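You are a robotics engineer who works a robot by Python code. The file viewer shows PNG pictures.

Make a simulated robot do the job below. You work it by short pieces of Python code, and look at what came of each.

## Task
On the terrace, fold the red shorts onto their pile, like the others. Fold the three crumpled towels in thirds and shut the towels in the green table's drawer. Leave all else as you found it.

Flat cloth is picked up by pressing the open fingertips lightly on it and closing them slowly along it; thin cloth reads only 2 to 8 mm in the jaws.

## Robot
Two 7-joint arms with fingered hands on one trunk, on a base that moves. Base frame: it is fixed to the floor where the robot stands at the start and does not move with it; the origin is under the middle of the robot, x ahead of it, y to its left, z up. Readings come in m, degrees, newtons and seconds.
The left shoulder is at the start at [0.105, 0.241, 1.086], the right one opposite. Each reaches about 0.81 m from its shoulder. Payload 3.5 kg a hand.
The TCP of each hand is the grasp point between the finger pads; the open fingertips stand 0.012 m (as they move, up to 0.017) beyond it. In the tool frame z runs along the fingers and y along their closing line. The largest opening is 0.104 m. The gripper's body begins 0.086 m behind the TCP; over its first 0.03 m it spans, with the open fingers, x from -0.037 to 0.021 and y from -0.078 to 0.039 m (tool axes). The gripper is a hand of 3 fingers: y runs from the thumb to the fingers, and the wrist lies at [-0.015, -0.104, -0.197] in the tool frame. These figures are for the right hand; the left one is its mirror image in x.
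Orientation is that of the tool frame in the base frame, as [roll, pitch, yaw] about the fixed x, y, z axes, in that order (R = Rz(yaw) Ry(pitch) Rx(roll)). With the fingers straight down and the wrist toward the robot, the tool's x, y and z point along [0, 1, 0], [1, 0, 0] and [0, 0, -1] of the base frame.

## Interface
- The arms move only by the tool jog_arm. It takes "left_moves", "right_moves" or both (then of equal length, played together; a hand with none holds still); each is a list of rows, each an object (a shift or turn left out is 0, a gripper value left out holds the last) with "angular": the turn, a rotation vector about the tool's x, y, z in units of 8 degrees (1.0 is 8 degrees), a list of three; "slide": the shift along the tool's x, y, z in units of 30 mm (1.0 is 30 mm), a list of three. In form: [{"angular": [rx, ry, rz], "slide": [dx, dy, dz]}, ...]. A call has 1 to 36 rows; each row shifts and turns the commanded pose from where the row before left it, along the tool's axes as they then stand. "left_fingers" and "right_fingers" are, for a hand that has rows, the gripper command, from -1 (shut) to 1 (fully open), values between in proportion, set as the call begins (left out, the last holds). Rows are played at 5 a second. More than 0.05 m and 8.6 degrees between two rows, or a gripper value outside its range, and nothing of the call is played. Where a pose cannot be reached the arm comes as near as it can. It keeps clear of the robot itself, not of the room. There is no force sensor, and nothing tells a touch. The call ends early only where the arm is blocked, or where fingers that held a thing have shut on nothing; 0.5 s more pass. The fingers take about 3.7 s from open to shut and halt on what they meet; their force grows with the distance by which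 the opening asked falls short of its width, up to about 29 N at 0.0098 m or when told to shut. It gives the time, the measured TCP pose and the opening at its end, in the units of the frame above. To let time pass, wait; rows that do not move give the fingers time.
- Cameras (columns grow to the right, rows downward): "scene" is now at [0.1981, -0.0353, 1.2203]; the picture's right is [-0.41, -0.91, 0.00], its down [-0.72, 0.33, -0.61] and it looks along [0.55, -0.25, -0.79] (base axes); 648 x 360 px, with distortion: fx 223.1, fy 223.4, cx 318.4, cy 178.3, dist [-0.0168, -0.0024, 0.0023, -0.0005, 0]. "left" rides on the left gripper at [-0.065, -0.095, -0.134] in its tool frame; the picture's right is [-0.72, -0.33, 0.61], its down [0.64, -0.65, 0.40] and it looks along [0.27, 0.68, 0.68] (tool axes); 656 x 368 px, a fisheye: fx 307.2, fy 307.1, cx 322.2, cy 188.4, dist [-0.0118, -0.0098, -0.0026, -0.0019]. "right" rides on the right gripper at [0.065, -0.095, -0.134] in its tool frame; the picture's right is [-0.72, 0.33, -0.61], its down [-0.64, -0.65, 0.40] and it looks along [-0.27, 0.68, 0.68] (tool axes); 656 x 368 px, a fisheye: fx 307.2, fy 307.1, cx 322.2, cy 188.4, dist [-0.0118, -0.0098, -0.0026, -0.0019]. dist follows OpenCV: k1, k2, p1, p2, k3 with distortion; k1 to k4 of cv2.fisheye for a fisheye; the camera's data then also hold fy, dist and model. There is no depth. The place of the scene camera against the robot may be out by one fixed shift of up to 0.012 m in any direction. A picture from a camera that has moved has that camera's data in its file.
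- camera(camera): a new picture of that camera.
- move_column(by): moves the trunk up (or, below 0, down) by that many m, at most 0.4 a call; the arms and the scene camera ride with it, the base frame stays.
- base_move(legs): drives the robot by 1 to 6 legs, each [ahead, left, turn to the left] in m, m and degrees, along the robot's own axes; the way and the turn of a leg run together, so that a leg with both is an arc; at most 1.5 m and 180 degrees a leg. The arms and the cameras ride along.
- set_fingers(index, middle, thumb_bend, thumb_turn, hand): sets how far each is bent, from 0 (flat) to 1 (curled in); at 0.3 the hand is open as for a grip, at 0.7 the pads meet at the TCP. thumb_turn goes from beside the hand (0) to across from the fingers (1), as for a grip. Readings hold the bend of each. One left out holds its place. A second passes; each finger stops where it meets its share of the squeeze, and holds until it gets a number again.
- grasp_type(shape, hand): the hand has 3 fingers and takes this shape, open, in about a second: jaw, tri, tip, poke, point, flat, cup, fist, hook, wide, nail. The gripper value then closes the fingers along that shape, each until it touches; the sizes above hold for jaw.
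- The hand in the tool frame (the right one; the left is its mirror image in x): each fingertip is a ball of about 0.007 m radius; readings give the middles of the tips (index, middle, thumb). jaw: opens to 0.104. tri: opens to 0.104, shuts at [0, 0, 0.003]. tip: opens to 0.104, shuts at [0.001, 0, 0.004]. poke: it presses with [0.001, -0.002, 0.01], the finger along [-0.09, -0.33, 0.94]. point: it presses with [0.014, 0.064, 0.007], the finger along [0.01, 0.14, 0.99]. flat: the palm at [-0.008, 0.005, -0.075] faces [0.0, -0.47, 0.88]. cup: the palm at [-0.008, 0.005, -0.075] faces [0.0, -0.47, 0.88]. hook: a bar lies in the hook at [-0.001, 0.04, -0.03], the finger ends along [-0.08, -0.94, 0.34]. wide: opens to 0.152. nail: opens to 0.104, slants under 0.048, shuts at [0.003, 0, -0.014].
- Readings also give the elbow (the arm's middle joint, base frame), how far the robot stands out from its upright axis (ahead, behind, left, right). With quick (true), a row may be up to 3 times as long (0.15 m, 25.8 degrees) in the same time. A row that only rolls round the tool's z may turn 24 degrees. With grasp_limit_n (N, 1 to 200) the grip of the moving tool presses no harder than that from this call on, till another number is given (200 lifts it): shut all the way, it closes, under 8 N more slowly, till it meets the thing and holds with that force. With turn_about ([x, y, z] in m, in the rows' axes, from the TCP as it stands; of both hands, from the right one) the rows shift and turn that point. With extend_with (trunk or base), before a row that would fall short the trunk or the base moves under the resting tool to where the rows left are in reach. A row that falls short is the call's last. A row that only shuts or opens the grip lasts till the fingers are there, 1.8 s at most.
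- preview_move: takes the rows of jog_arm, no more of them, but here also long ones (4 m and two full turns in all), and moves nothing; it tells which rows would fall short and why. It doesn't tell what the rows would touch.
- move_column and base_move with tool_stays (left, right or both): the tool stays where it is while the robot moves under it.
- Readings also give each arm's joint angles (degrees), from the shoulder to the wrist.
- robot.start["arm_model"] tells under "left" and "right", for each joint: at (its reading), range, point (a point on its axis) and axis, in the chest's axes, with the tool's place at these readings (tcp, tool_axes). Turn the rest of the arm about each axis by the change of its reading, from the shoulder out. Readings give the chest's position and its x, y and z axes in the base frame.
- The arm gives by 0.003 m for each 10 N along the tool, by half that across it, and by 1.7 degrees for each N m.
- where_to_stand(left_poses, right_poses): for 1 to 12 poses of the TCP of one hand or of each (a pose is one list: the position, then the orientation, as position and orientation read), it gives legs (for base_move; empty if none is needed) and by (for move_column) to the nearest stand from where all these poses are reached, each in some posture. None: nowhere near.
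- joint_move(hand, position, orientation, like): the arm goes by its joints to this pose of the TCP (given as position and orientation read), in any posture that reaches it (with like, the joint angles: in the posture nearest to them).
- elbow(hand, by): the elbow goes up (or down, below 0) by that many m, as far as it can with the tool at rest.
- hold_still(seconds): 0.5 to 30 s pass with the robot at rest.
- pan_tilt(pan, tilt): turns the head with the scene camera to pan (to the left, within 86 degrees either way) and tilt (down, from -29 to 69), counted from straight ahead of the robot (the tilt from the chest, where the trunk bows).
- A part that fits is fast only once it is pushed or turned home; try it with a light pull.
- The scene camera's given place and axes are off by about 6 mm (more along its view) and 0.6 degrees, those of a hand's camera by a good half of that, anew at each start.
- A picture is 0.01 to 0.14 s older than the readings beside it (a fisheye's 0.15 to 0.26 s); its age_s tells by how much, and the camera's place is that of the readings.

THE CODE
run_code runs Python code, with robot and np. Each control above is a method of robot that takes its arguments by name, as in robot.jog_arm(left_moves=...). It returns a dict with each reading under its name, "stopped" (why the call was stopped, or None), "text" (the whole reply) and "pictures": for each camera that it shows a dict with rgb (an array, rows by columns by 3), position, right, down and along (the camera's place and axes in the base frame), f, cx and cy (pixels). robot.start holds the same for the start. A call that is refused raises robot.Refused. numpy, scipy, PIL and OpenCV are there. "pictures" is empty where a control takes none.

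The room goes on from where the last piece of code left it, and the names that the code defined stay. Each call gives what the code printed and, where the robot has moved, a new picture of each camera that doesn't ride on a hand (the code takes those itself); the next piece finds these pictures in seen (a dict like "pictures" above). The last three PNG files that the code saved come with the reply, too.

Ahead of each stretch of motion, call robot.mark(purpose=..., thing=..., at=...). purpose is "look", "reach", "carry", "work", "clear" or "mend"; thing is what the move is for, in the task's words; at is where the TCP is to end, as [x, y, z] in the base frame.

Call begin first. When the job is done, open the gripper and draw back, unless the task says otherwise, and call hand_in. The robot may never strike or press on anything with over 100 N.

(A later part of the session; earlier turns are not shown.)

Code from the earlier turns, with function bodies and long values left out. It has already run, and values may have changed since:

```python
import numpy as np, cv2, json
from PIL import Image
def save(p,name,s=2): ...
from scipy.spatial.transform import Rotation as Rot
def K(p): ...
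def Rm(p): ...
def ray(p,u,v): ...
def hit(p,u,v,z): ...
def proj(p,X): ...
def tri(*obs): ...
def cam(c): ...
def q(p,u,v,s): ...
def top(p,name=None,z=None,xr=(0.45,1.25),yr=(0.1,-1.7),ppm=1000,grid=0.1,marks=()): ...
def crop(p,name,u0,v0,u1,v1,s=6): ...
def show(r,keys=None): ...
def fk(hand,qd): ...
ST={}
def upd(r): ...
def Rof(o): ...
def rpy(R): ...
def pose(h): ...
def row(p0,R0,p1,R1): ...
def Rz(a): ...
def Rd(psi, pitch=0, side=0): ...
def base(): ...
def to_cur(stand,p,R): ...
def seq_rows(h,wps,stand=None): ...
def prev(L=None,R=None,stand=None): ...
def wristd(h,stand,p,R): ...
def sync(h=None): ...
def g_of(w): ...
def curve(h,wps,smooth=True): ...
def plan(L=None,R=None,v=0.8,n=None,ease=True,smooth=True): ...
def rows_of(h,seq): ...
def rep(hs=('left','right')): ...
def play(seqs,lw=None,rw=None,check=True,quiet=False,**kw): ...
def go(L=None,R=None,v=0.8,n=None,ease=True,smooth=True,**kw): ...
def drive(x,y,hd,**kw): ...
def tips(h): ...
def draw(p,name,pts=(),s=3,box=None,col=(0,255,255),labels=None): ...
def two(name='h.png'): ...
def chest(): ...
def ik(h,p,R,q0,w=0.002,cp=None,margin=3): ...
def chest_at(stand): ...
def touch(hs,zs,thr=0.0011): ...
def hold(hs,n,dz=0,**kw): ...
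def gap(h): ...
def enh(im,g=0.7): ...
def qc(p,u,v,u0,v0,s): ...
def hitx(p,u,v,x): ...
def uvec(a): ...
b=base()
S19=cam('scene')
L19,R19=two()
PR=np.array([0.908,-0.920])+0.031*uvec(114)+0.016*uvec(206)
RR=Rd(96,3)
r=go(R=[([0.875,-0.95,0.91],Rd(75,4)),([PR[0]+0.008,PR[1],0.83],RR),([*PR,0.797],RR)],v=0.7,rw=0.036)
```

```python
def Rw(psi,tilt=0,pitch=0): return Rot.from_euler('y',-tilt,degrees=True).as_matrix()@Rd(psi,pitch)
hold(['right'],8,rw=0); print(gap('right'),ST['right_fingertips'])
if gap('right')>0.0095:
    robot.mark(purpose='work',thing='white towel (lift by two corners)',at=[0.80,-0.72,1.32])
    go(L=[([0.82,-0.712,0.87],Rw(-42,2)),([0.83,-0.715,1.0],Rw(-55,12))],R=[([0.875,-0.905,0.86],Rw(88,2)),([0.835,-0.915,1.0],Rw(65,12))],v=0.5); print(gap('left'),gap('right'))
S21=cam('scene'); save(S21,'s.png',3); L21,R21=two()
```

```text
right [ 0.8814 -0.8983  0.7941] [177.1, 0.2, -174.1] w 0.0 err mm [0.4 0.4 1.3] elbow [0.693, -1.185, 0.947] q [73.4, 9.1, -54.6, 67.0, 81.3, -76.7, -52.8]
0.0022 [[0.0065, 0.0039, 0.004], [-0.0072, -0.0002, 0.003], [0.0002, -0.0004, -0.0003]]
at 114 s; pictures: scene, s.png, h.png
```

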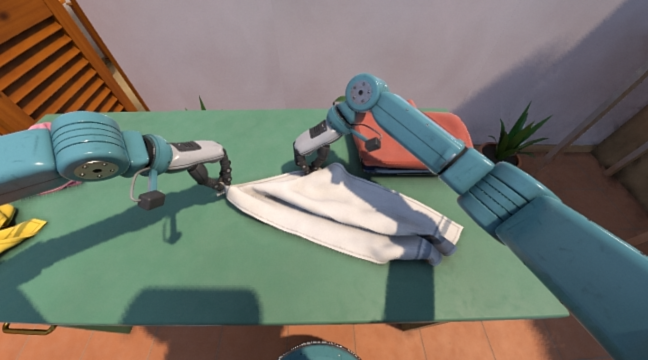

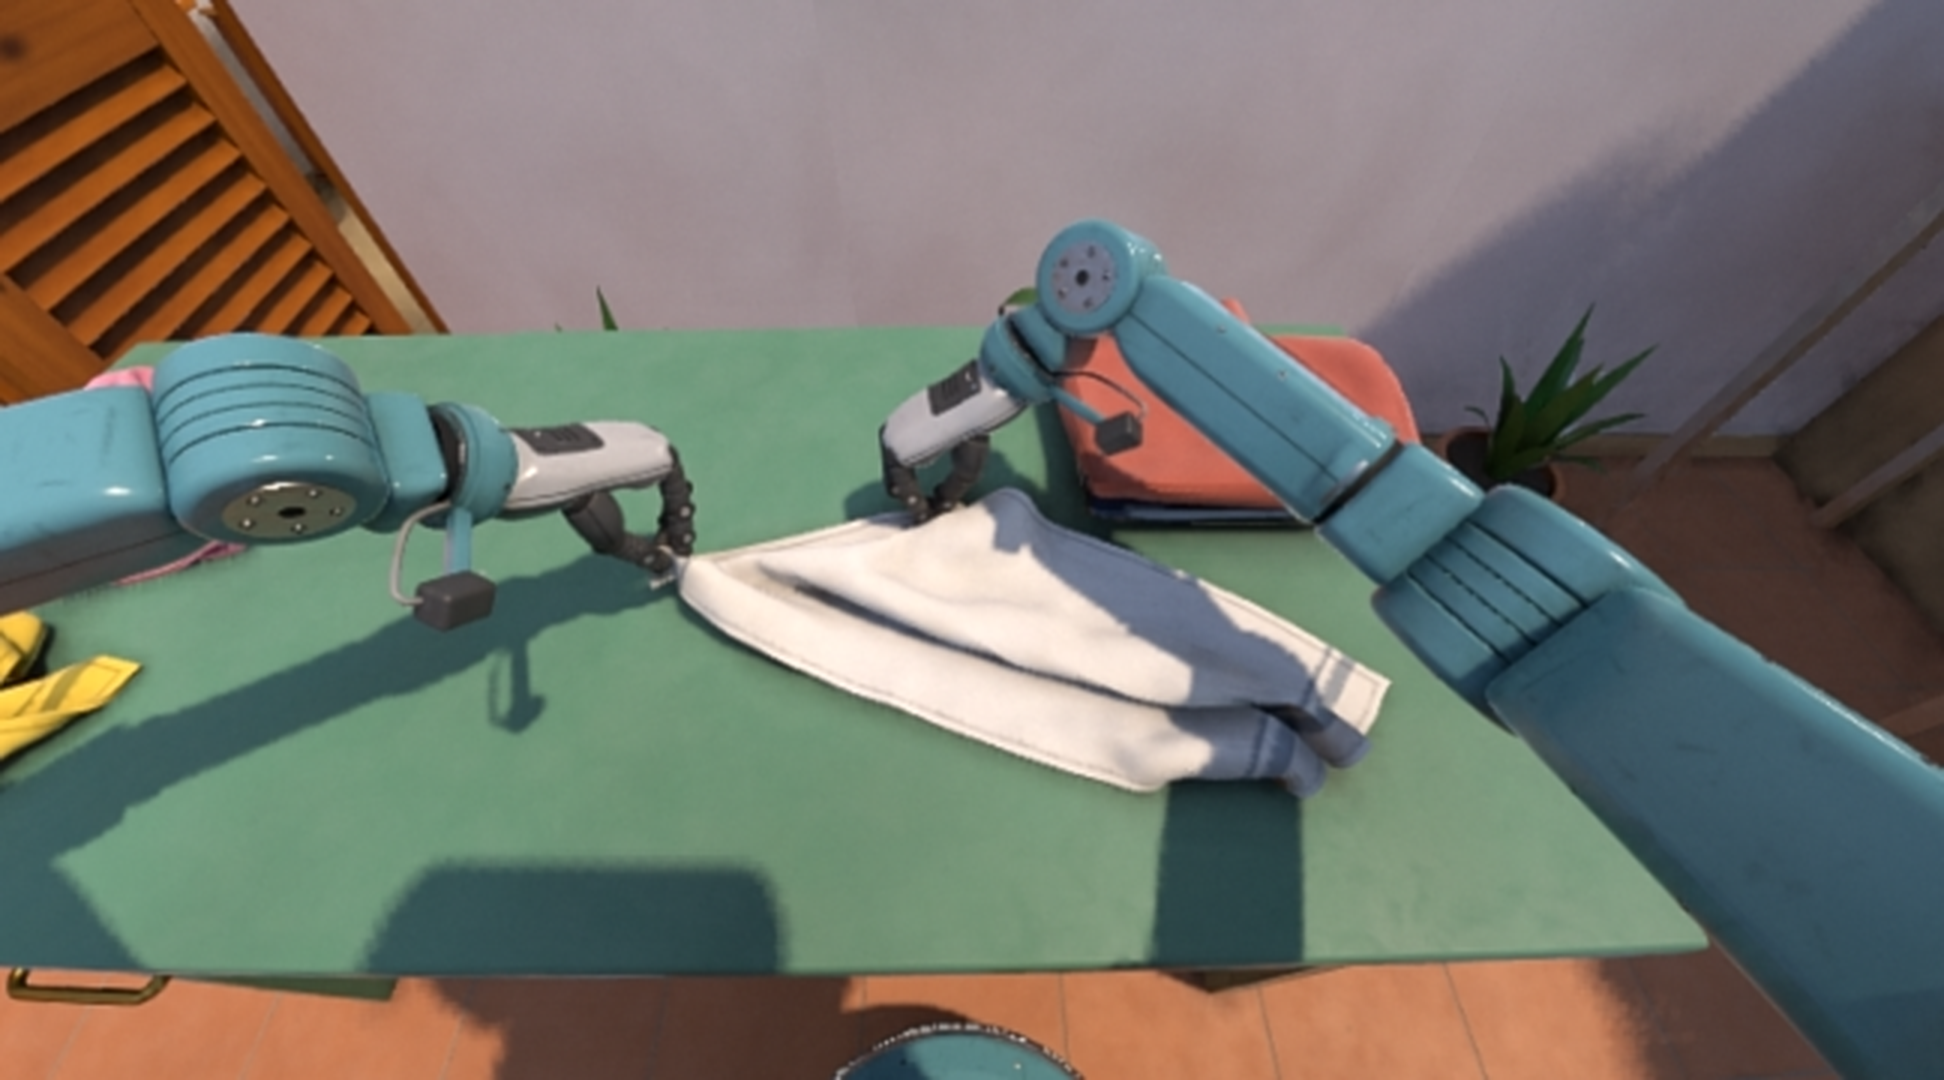

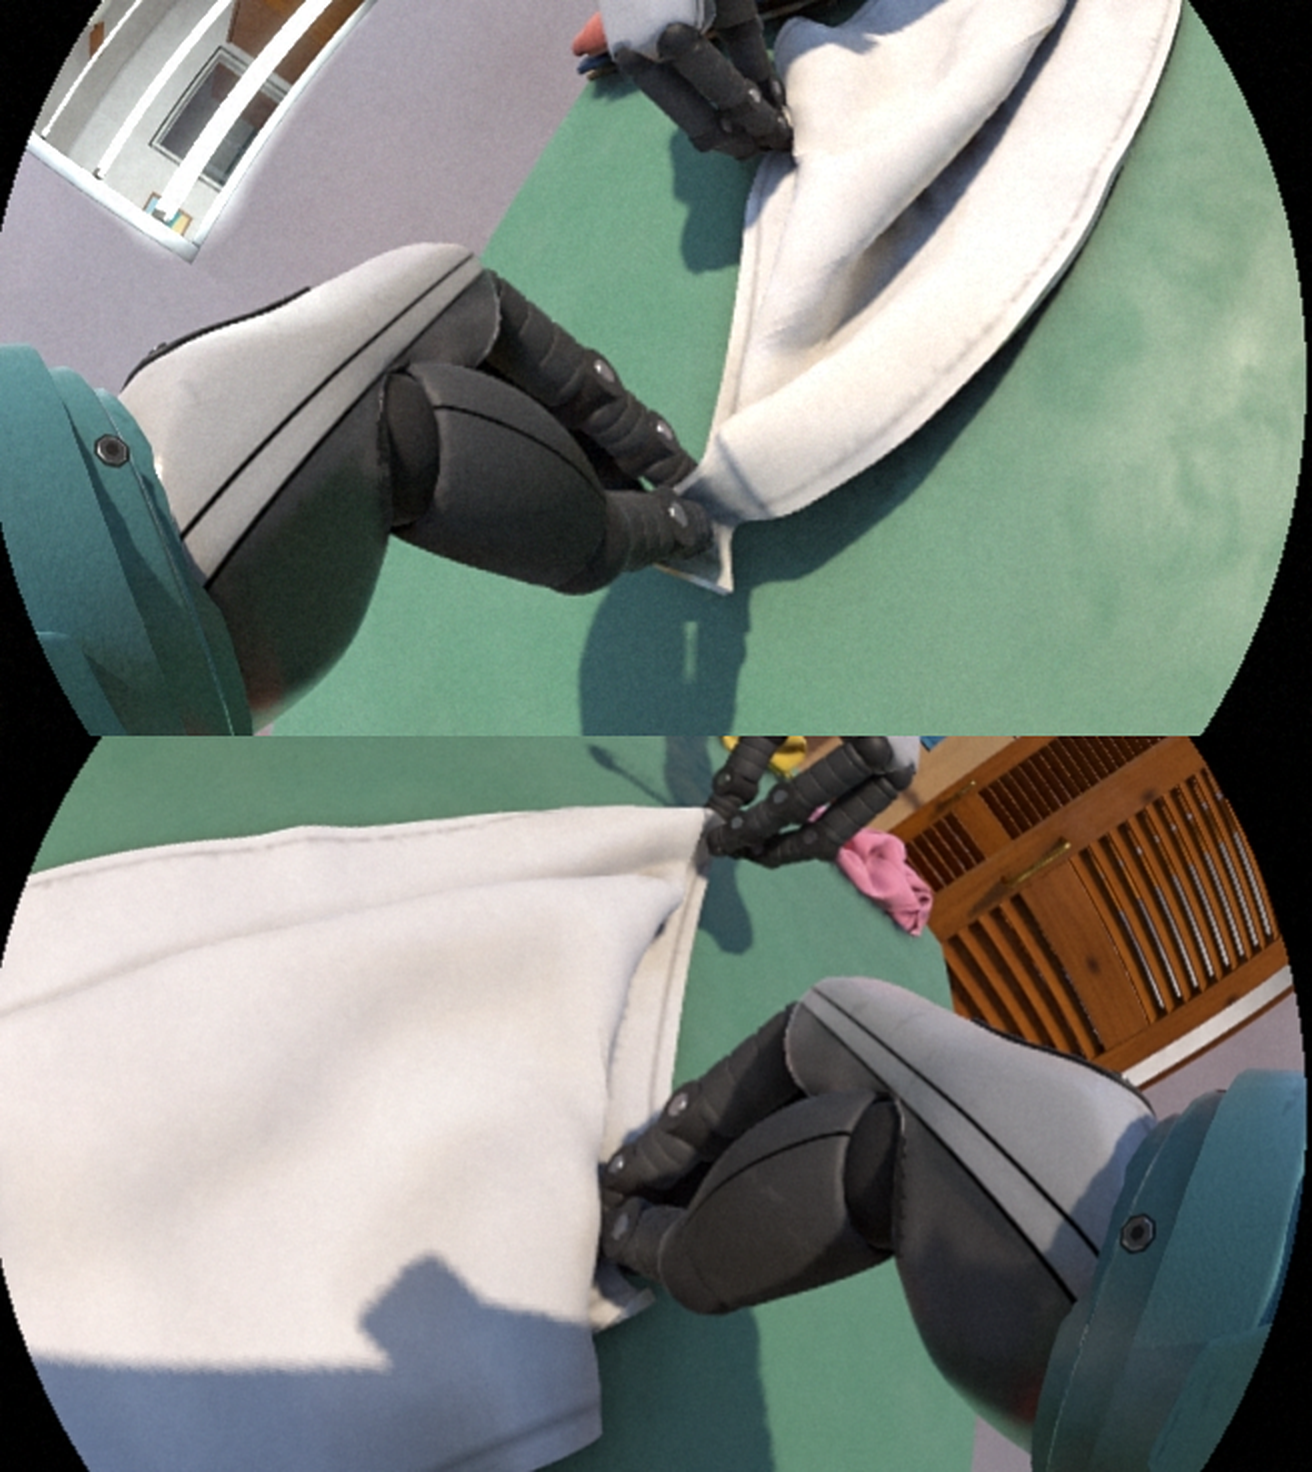

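```python
robot.mark(purpose='mend',thing='white towel (second corner, regrip)',at=[0.88,-0.90,0.793])
go(R=[([0.884,-0.899,0.812],RR)],n=2,quiet=True)
go(R=[([0.886,-0.90,0.816],RR)],n=8,rw=0.05)
L21,R21=two()
top(R21,'t1.png',z=0.785,xr=(0.80,0.96),yr=(-0.80,-1.0),ppm=4500,grid=0.02);top(L21,'t2.png',z=0.785,xr=(0.80,0.96),yr=(-0.80,-1.0),ppm=4500,grid=0.02)
Image.fromarray(enh(np.hstack([np.array(Image.open('t1.png')),np.array(Image.open('t2.png'))]),1.5)).save('c.png'); Image.open('h.png').save('h2.png')
```

```text
right [ 0.8863 -0.899   0.8168] [177.1, 0.2, -174.1] w 0.0506 err mm [0.3 1.  0.8] elbow [0.698, -1.184, 0.958] q [75.7, 8.8, -53.6, 66.8, 82.1, -78.8, -51.6]
at 118 s; pictures: scene, t2.png, c.png, h2.png
```

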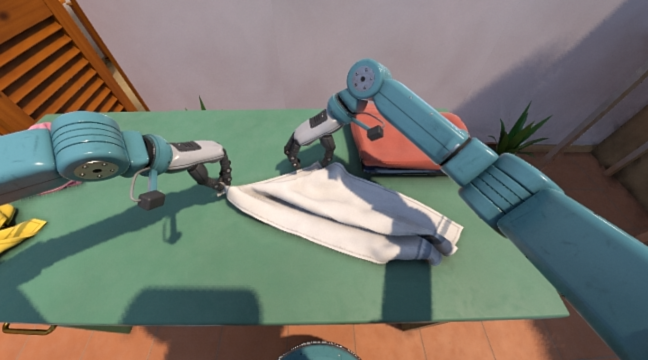

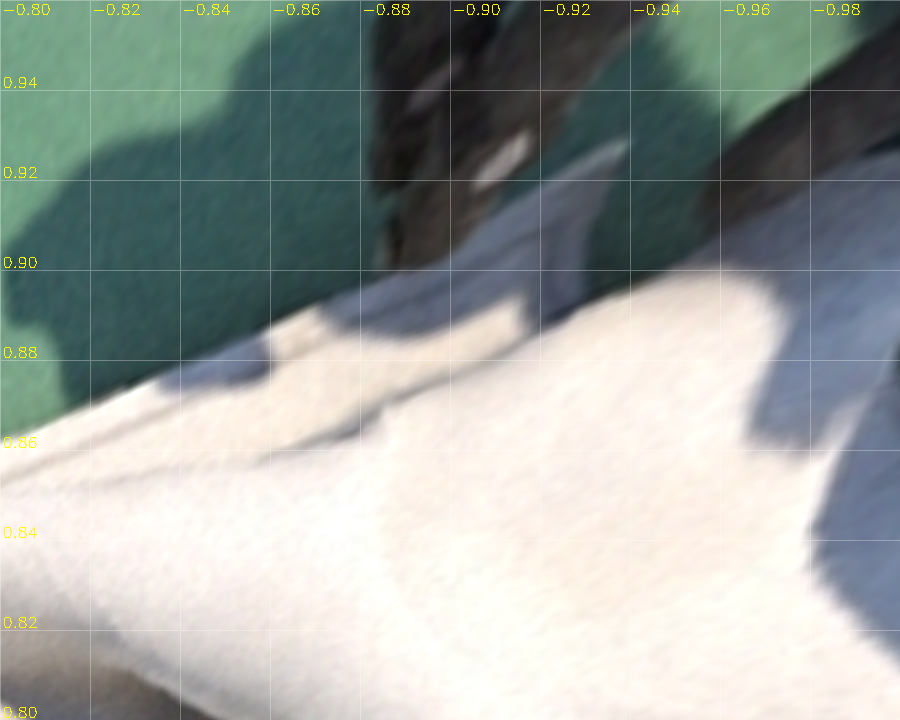

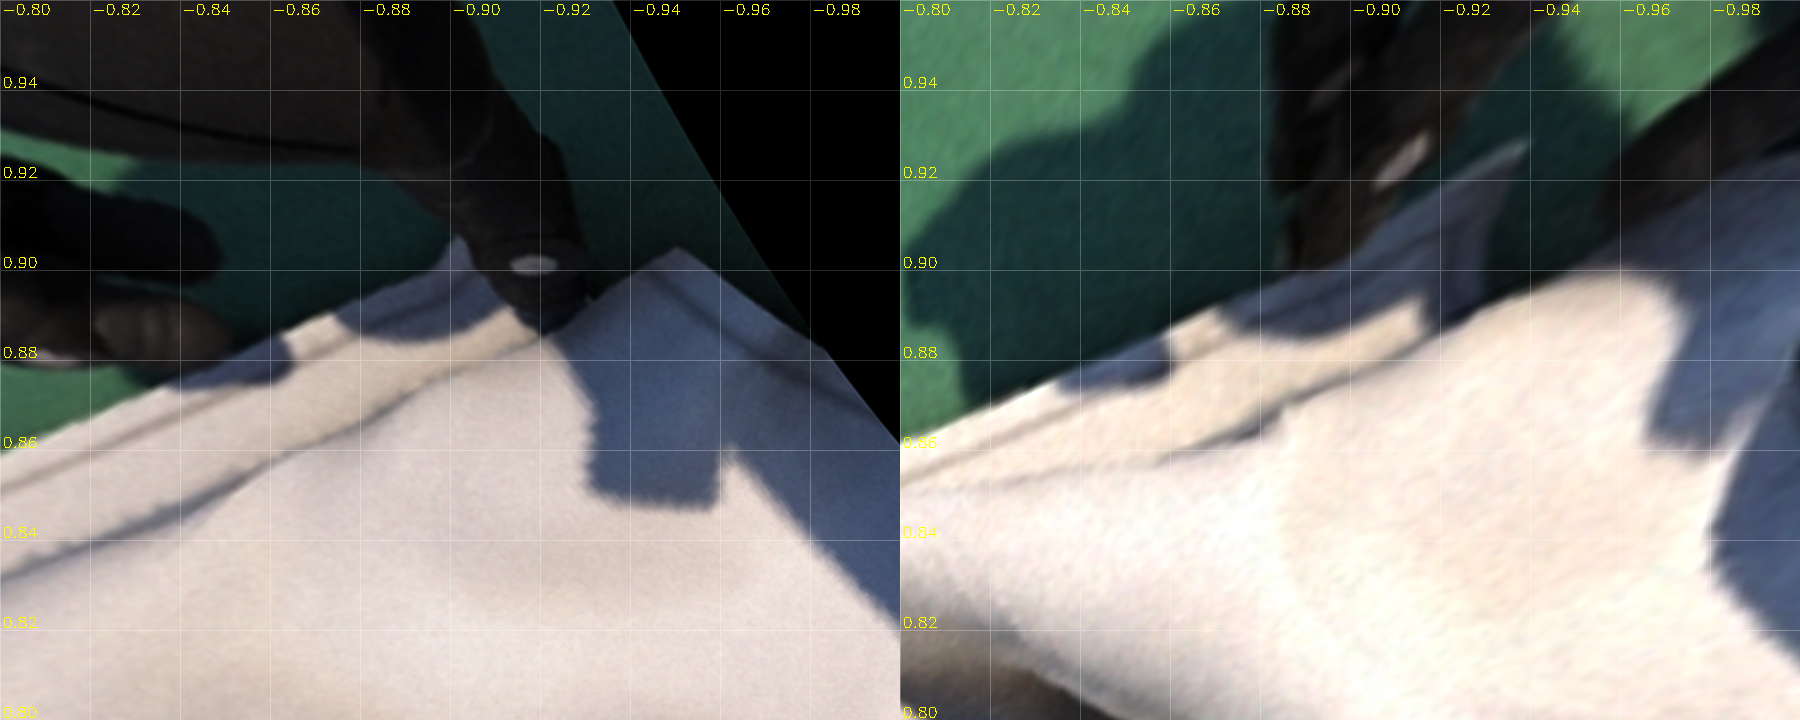

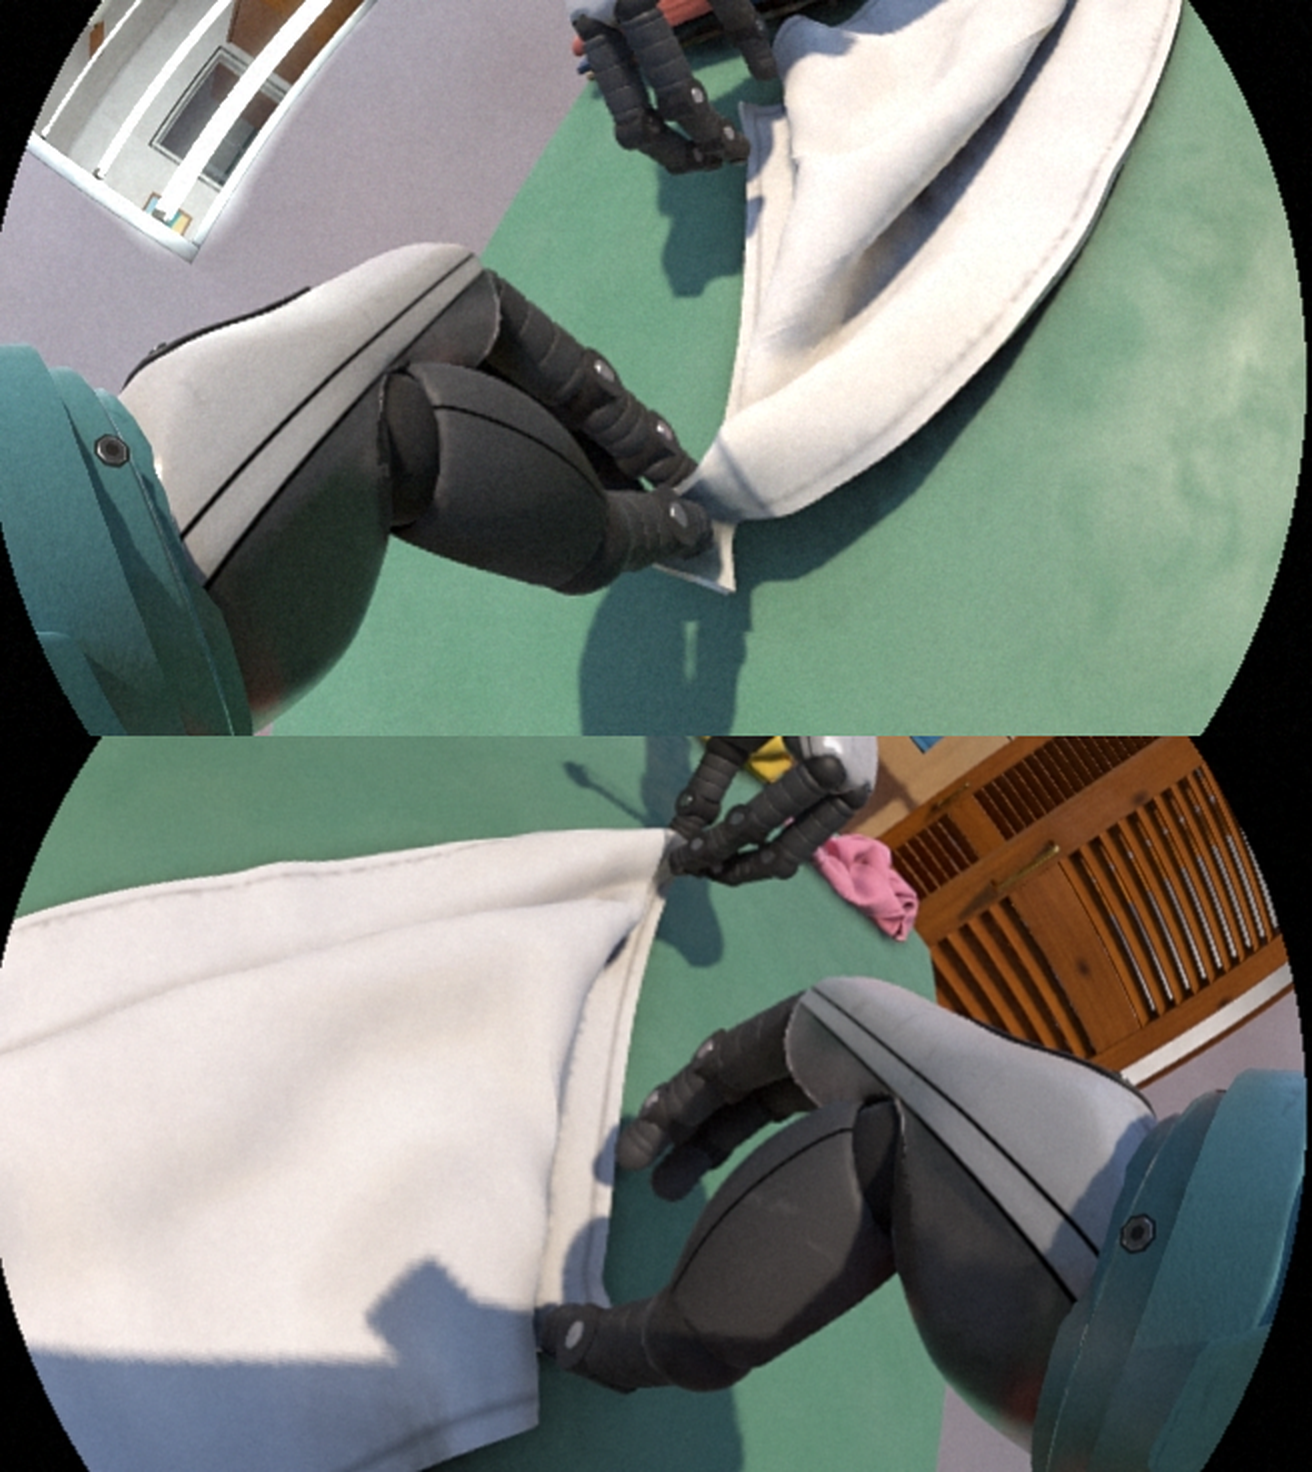

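```python
PR=np.array([0.910,-0.922])+0.019*uvec(114)+0.012*uvec(206); RR=Rd(110,4)
go(R=[([*PR,0.81],RR),([*PR,0.7925],RR)],n=4)
ims=[cam('right')['rgb']]; print(tips('right'),ST['right_bend'])
hold(['right'],5,rw=0.022); ims.append(cam('right')['rgb']); print(tips('right'),ST['right_bend'],ST['right_fingertips'])
def strip(ims,name,box=(230,150,430,350),s=4):
    im=np.hstack([i[box[1]:box[3],box[0]:box[2]] for i in ims]); Image.fromarray(enh(im,0.8)).resize((im.shape[1]*s,im.shape[0]*s),Image.BICUBIC).save(name)
strip(ims,'c.png'); crop(cam('left'),'c2.png',280,0,460,130,7)
```

```text
right [ 0.8919 -0.9088  0.7937] [175.9, 0.0, -159.9] w 0.0506 err mm [0.4 1.1 1.2] elbow [0.705, -1.155, 0.971] q [78.3, 3.2, -53.1, 48.9, 87.5, -85.6, -74.9]
[[ 0.87537462 -0.88022846  0.79191986]
 [ 0.8906067  -0.8750034   0.79229739]
 [ 0.90400378 -0.93896528  0.78956664]] [0.51, 0.51, 0.5, 1.0]
right [ 0.892  -0.9088  0.7934] [175.9, 0.0, -160.0] w 0.0145 err mm [0.5 1.1 0.9] elbow [0.705, -1.155, 0.971] q [78.3, 3.2, -53.0, 48.9, 87.5, -85.5, -74.9]
[[ 0.88224623 -0.89895979  0.79129425]
 [ 0.89847534 -0.89208996  0.79125885]
 [ 0.8967827  -0.92047846  0.79029046]] [0.67, 0.66, 0.65, 1.0] [[0.0058, 0.0124, 0.003], [-0.0118, 0.0133, 0.0031], [-0.0005, -0.0128, 0.0022]]
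at 121 s; pictures: scene, c.png, c2.png
```

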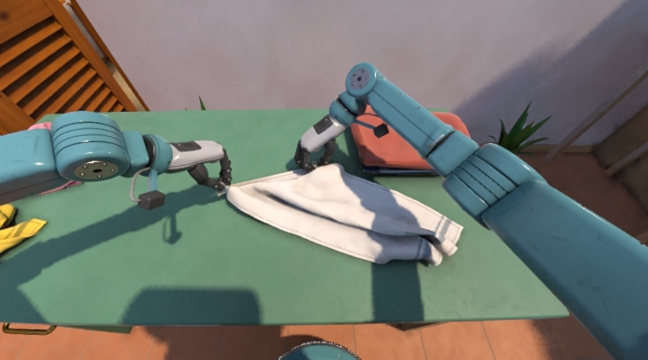

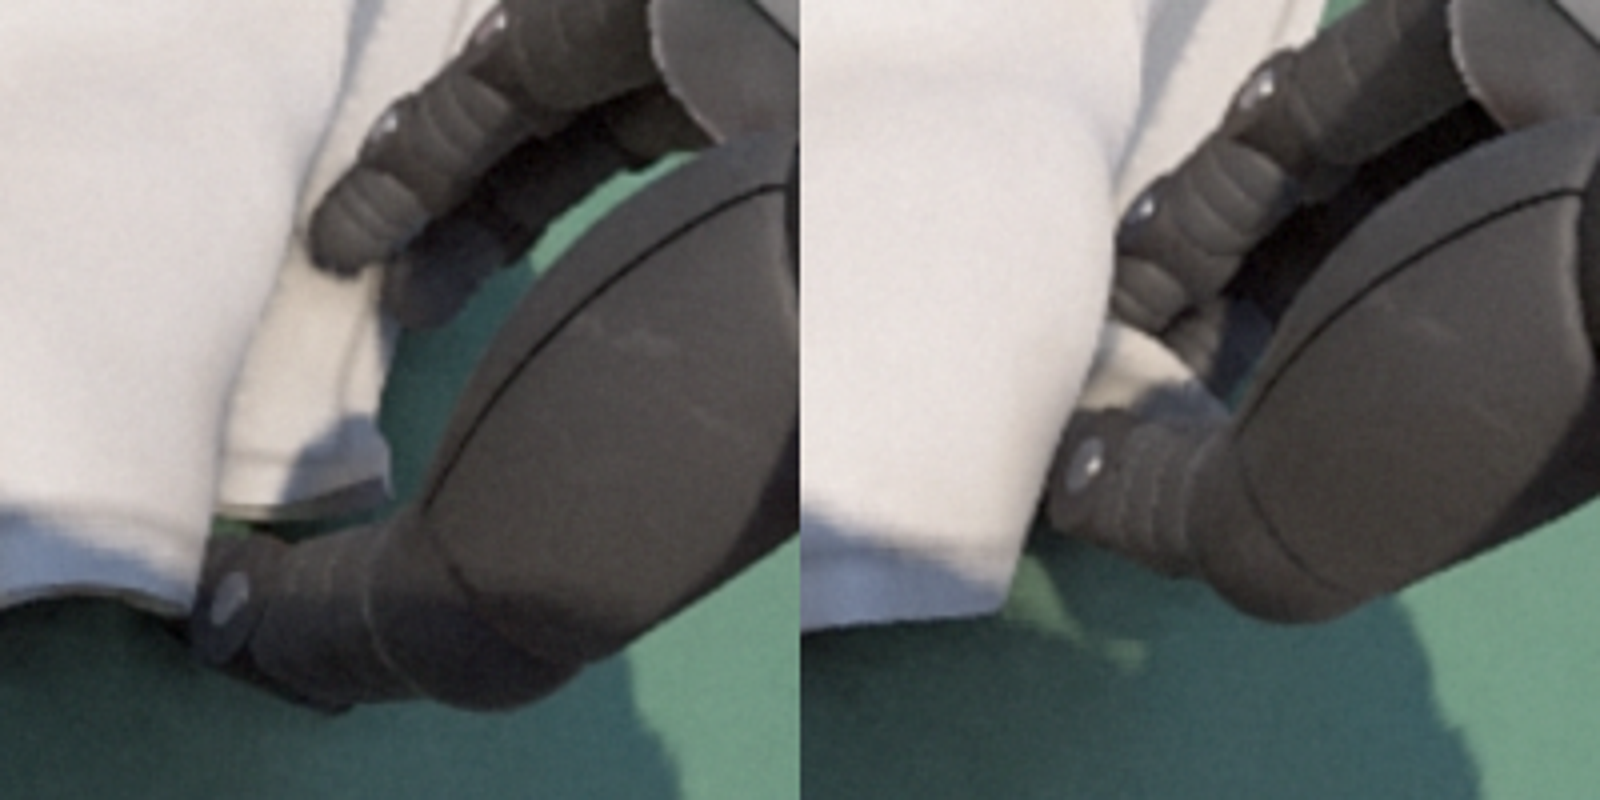

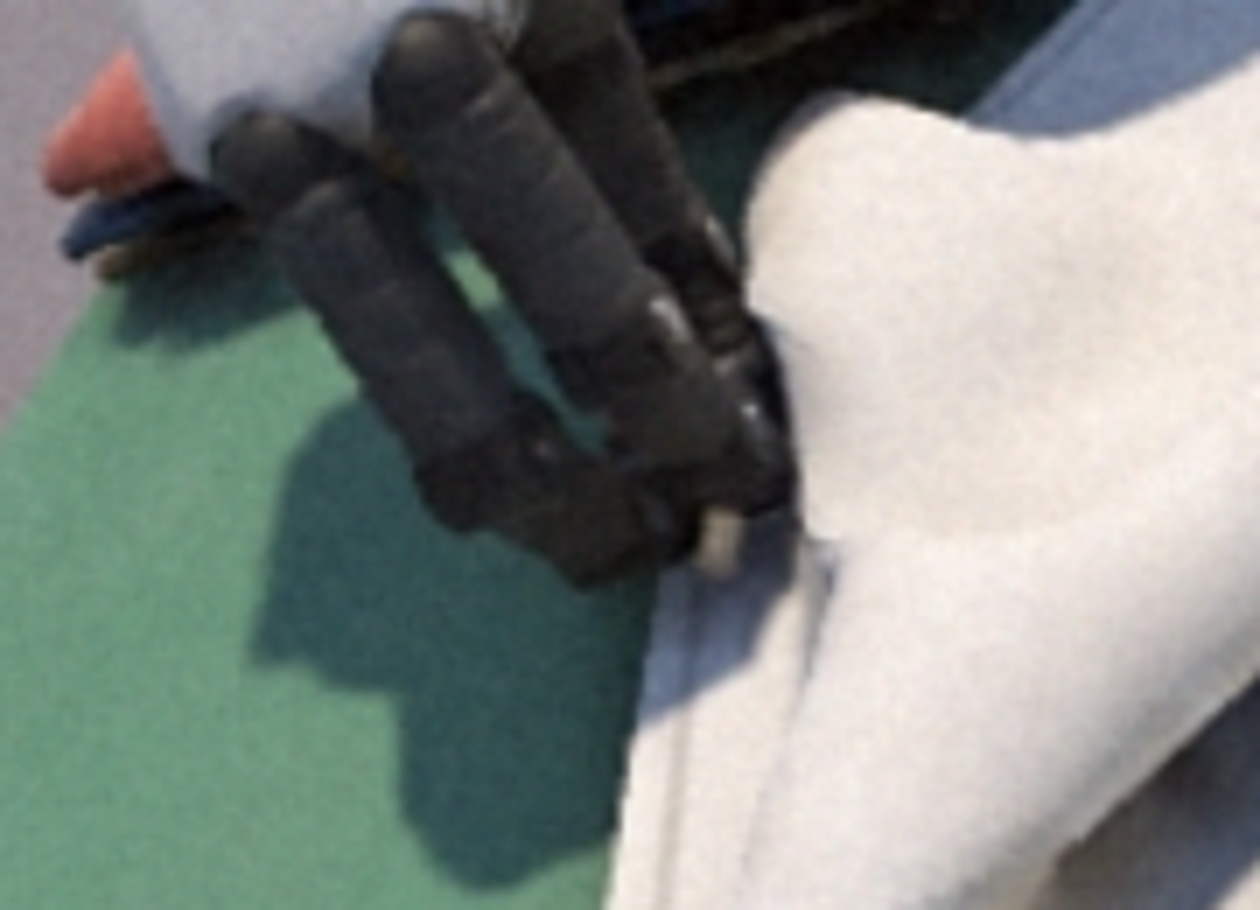

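```python
hold(['right'],4,dz=-0.001,rw=0); print(gap('right'),ST['right_fingertips'])
if gap('right')>0.0085:
    robot.mark(purpose='work',thing='white towel (lift by two corners)',at=[0.80,-0.72,1.32])
    go(L=[([0.82,-0.712,0.87],Rw(-42,2)),([0.83,-0.712,1.0],Rw(-55,12))],R=[([0.882,-0.91,0.86],Rw(98,2)),([0.835,-0.92,1.0],Rw(68,12))],v=0.5); print(gap('left'),gap('right'))
S21=cam('scene'); save(S21,'s.png',3); L21,R21=two()
```

```text
right [ 0.8916 -0.9094  0.7932] [175.8, 0.0, -160.0] w 0.0066 err mm [0.1 0.5 1.7] elbow [0.705, -1.155, 0.9699] q [78.2, 3.4, -53.0, 49.1, 87.5, -85.5, -74.9]
0.0153 [[0.004, 0.0094, 0.0028], [-0.0106, 0.0076, 0.0031], [-0.0006, -0.0068, 0.001]]
left [ 0.8295 -0.7119  1.0001] [173.0, -9.8, 35.5] w 0.0 err mm [-0.5  0.1  0.1] elbow [0.568, -0.412, 1.107] q [109.7, 67.2, -76.8, 121.0, 92.7, -60.7, -1.4]
right [ 0.8356 -0.9192  1.0008] [175.5, 10.9, 157.7] w 0.0026 err mm [0.6 0.8 0.8] elbow [0.71, -1.241, 1.026] q [88.4, 19.7, -50.7, 108.2, 67.8, -86.8, 4.5]
0.0135 0.0115
at 129 s; pictures: scene, s.png, h.png
```

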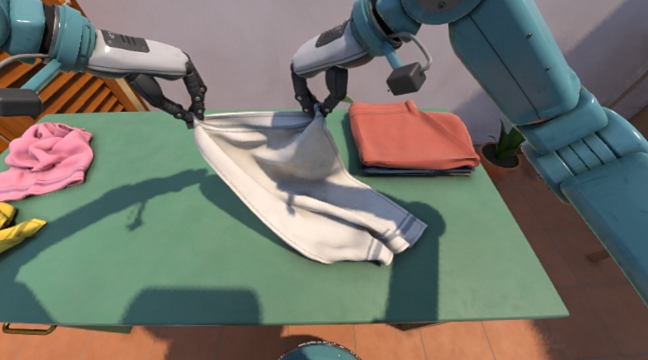

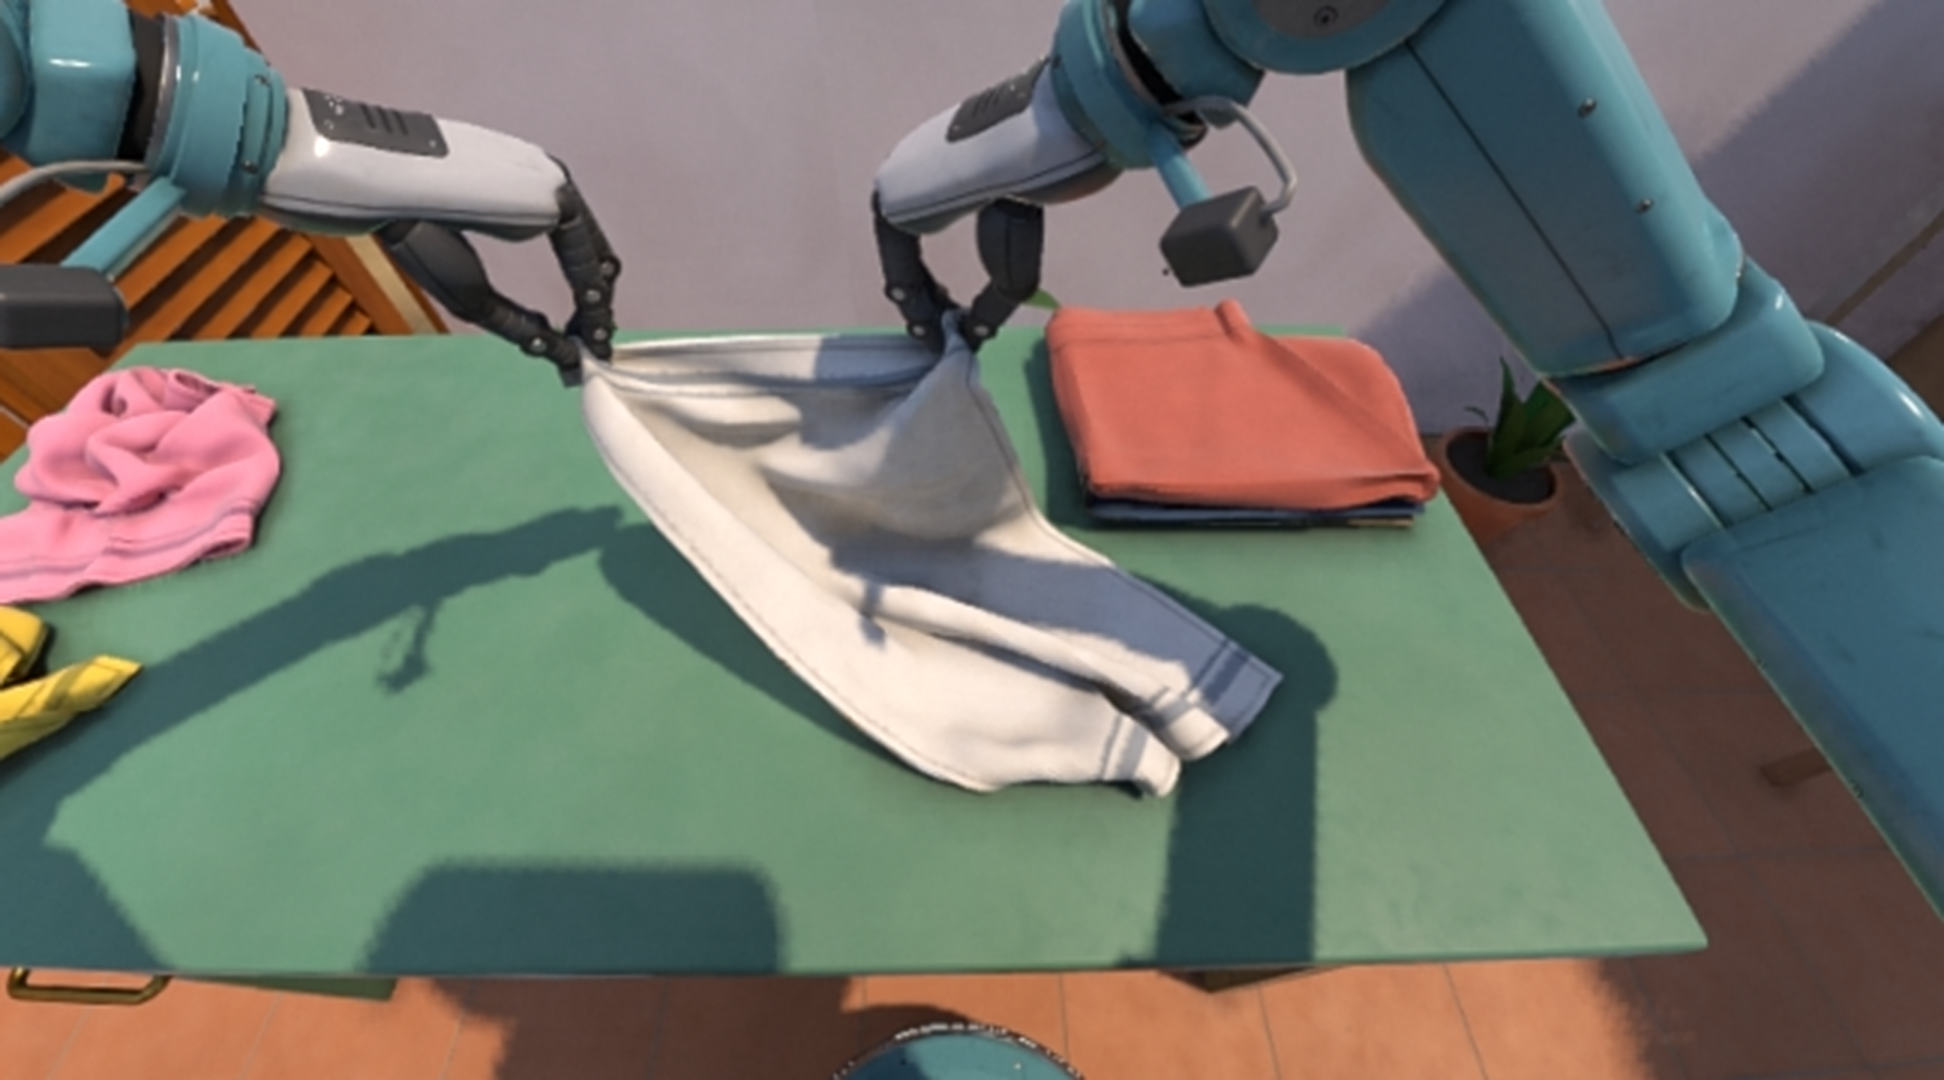

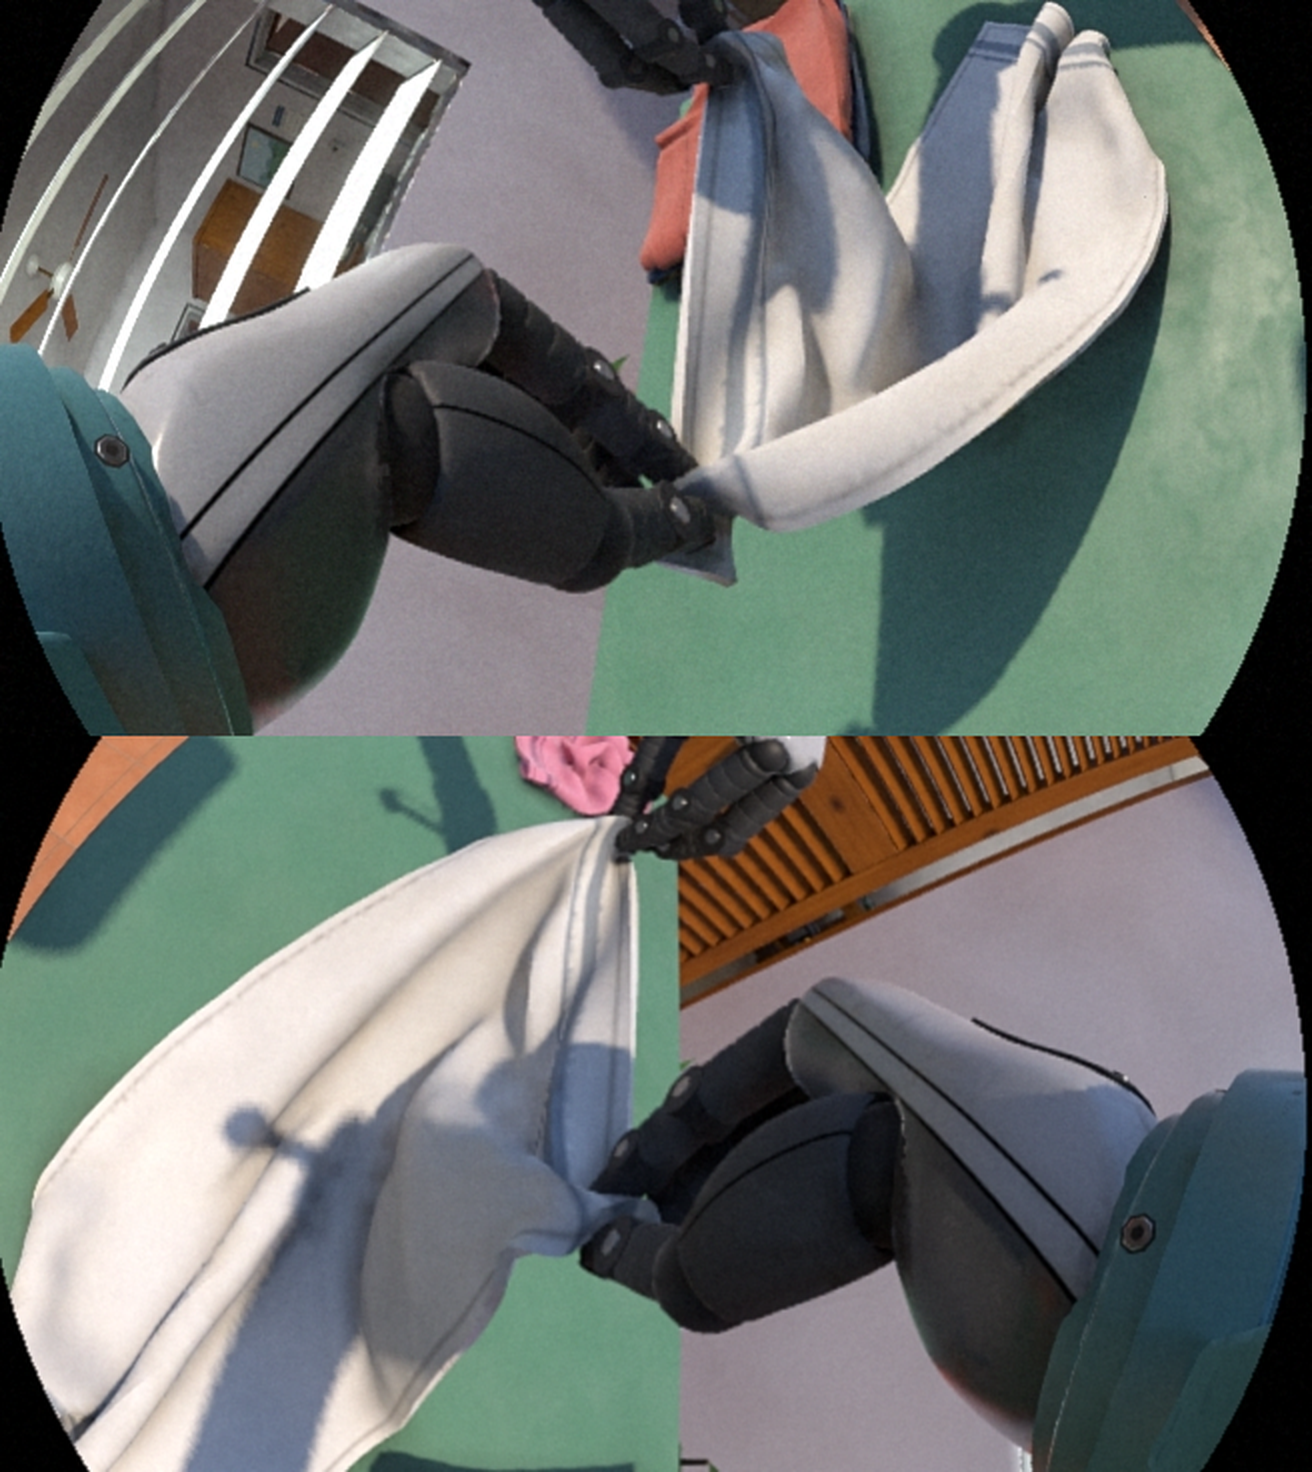

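```python
r=go(L=[([0.83,-0.712,1.15],Rw(-52,30)),([0.82,-0.712,1.31],Rw(-50,48))],R=[([0.83,-0.922,1.15],Rw(62,30)),([0.82,-0.923,1.31],Rw(58,48))],v=0.55); print(gap('left'),gap('right'))
S22=cam('scene'); save(S22,'s.png',3); L22,R22=two()
```

```text
left [ 0.8194 -0.7122  1.31  ] [144.5, -34.8, 51.5] w 0.0 err mm [-0.6 -0.2  0. ] elbow [0.572, -0.439, 1.199] q [137.3, 57.3, -60.8, 109.4, 88.0, -71.6, -0.2]
right [ 0.8202 -0.9231  1.3103] [149.3, 38.9, 136.9] w 0.0026 err mm [ 0.2 -0.1  0.3] elbow [0.697, -1.208, 1.209] q [124.0, 12.6, -42.2, 100.2, 58.6, -94.1, 5.6]
0.0121 0.0123
at 134 s; pictures: scene, s.png, h.png
```

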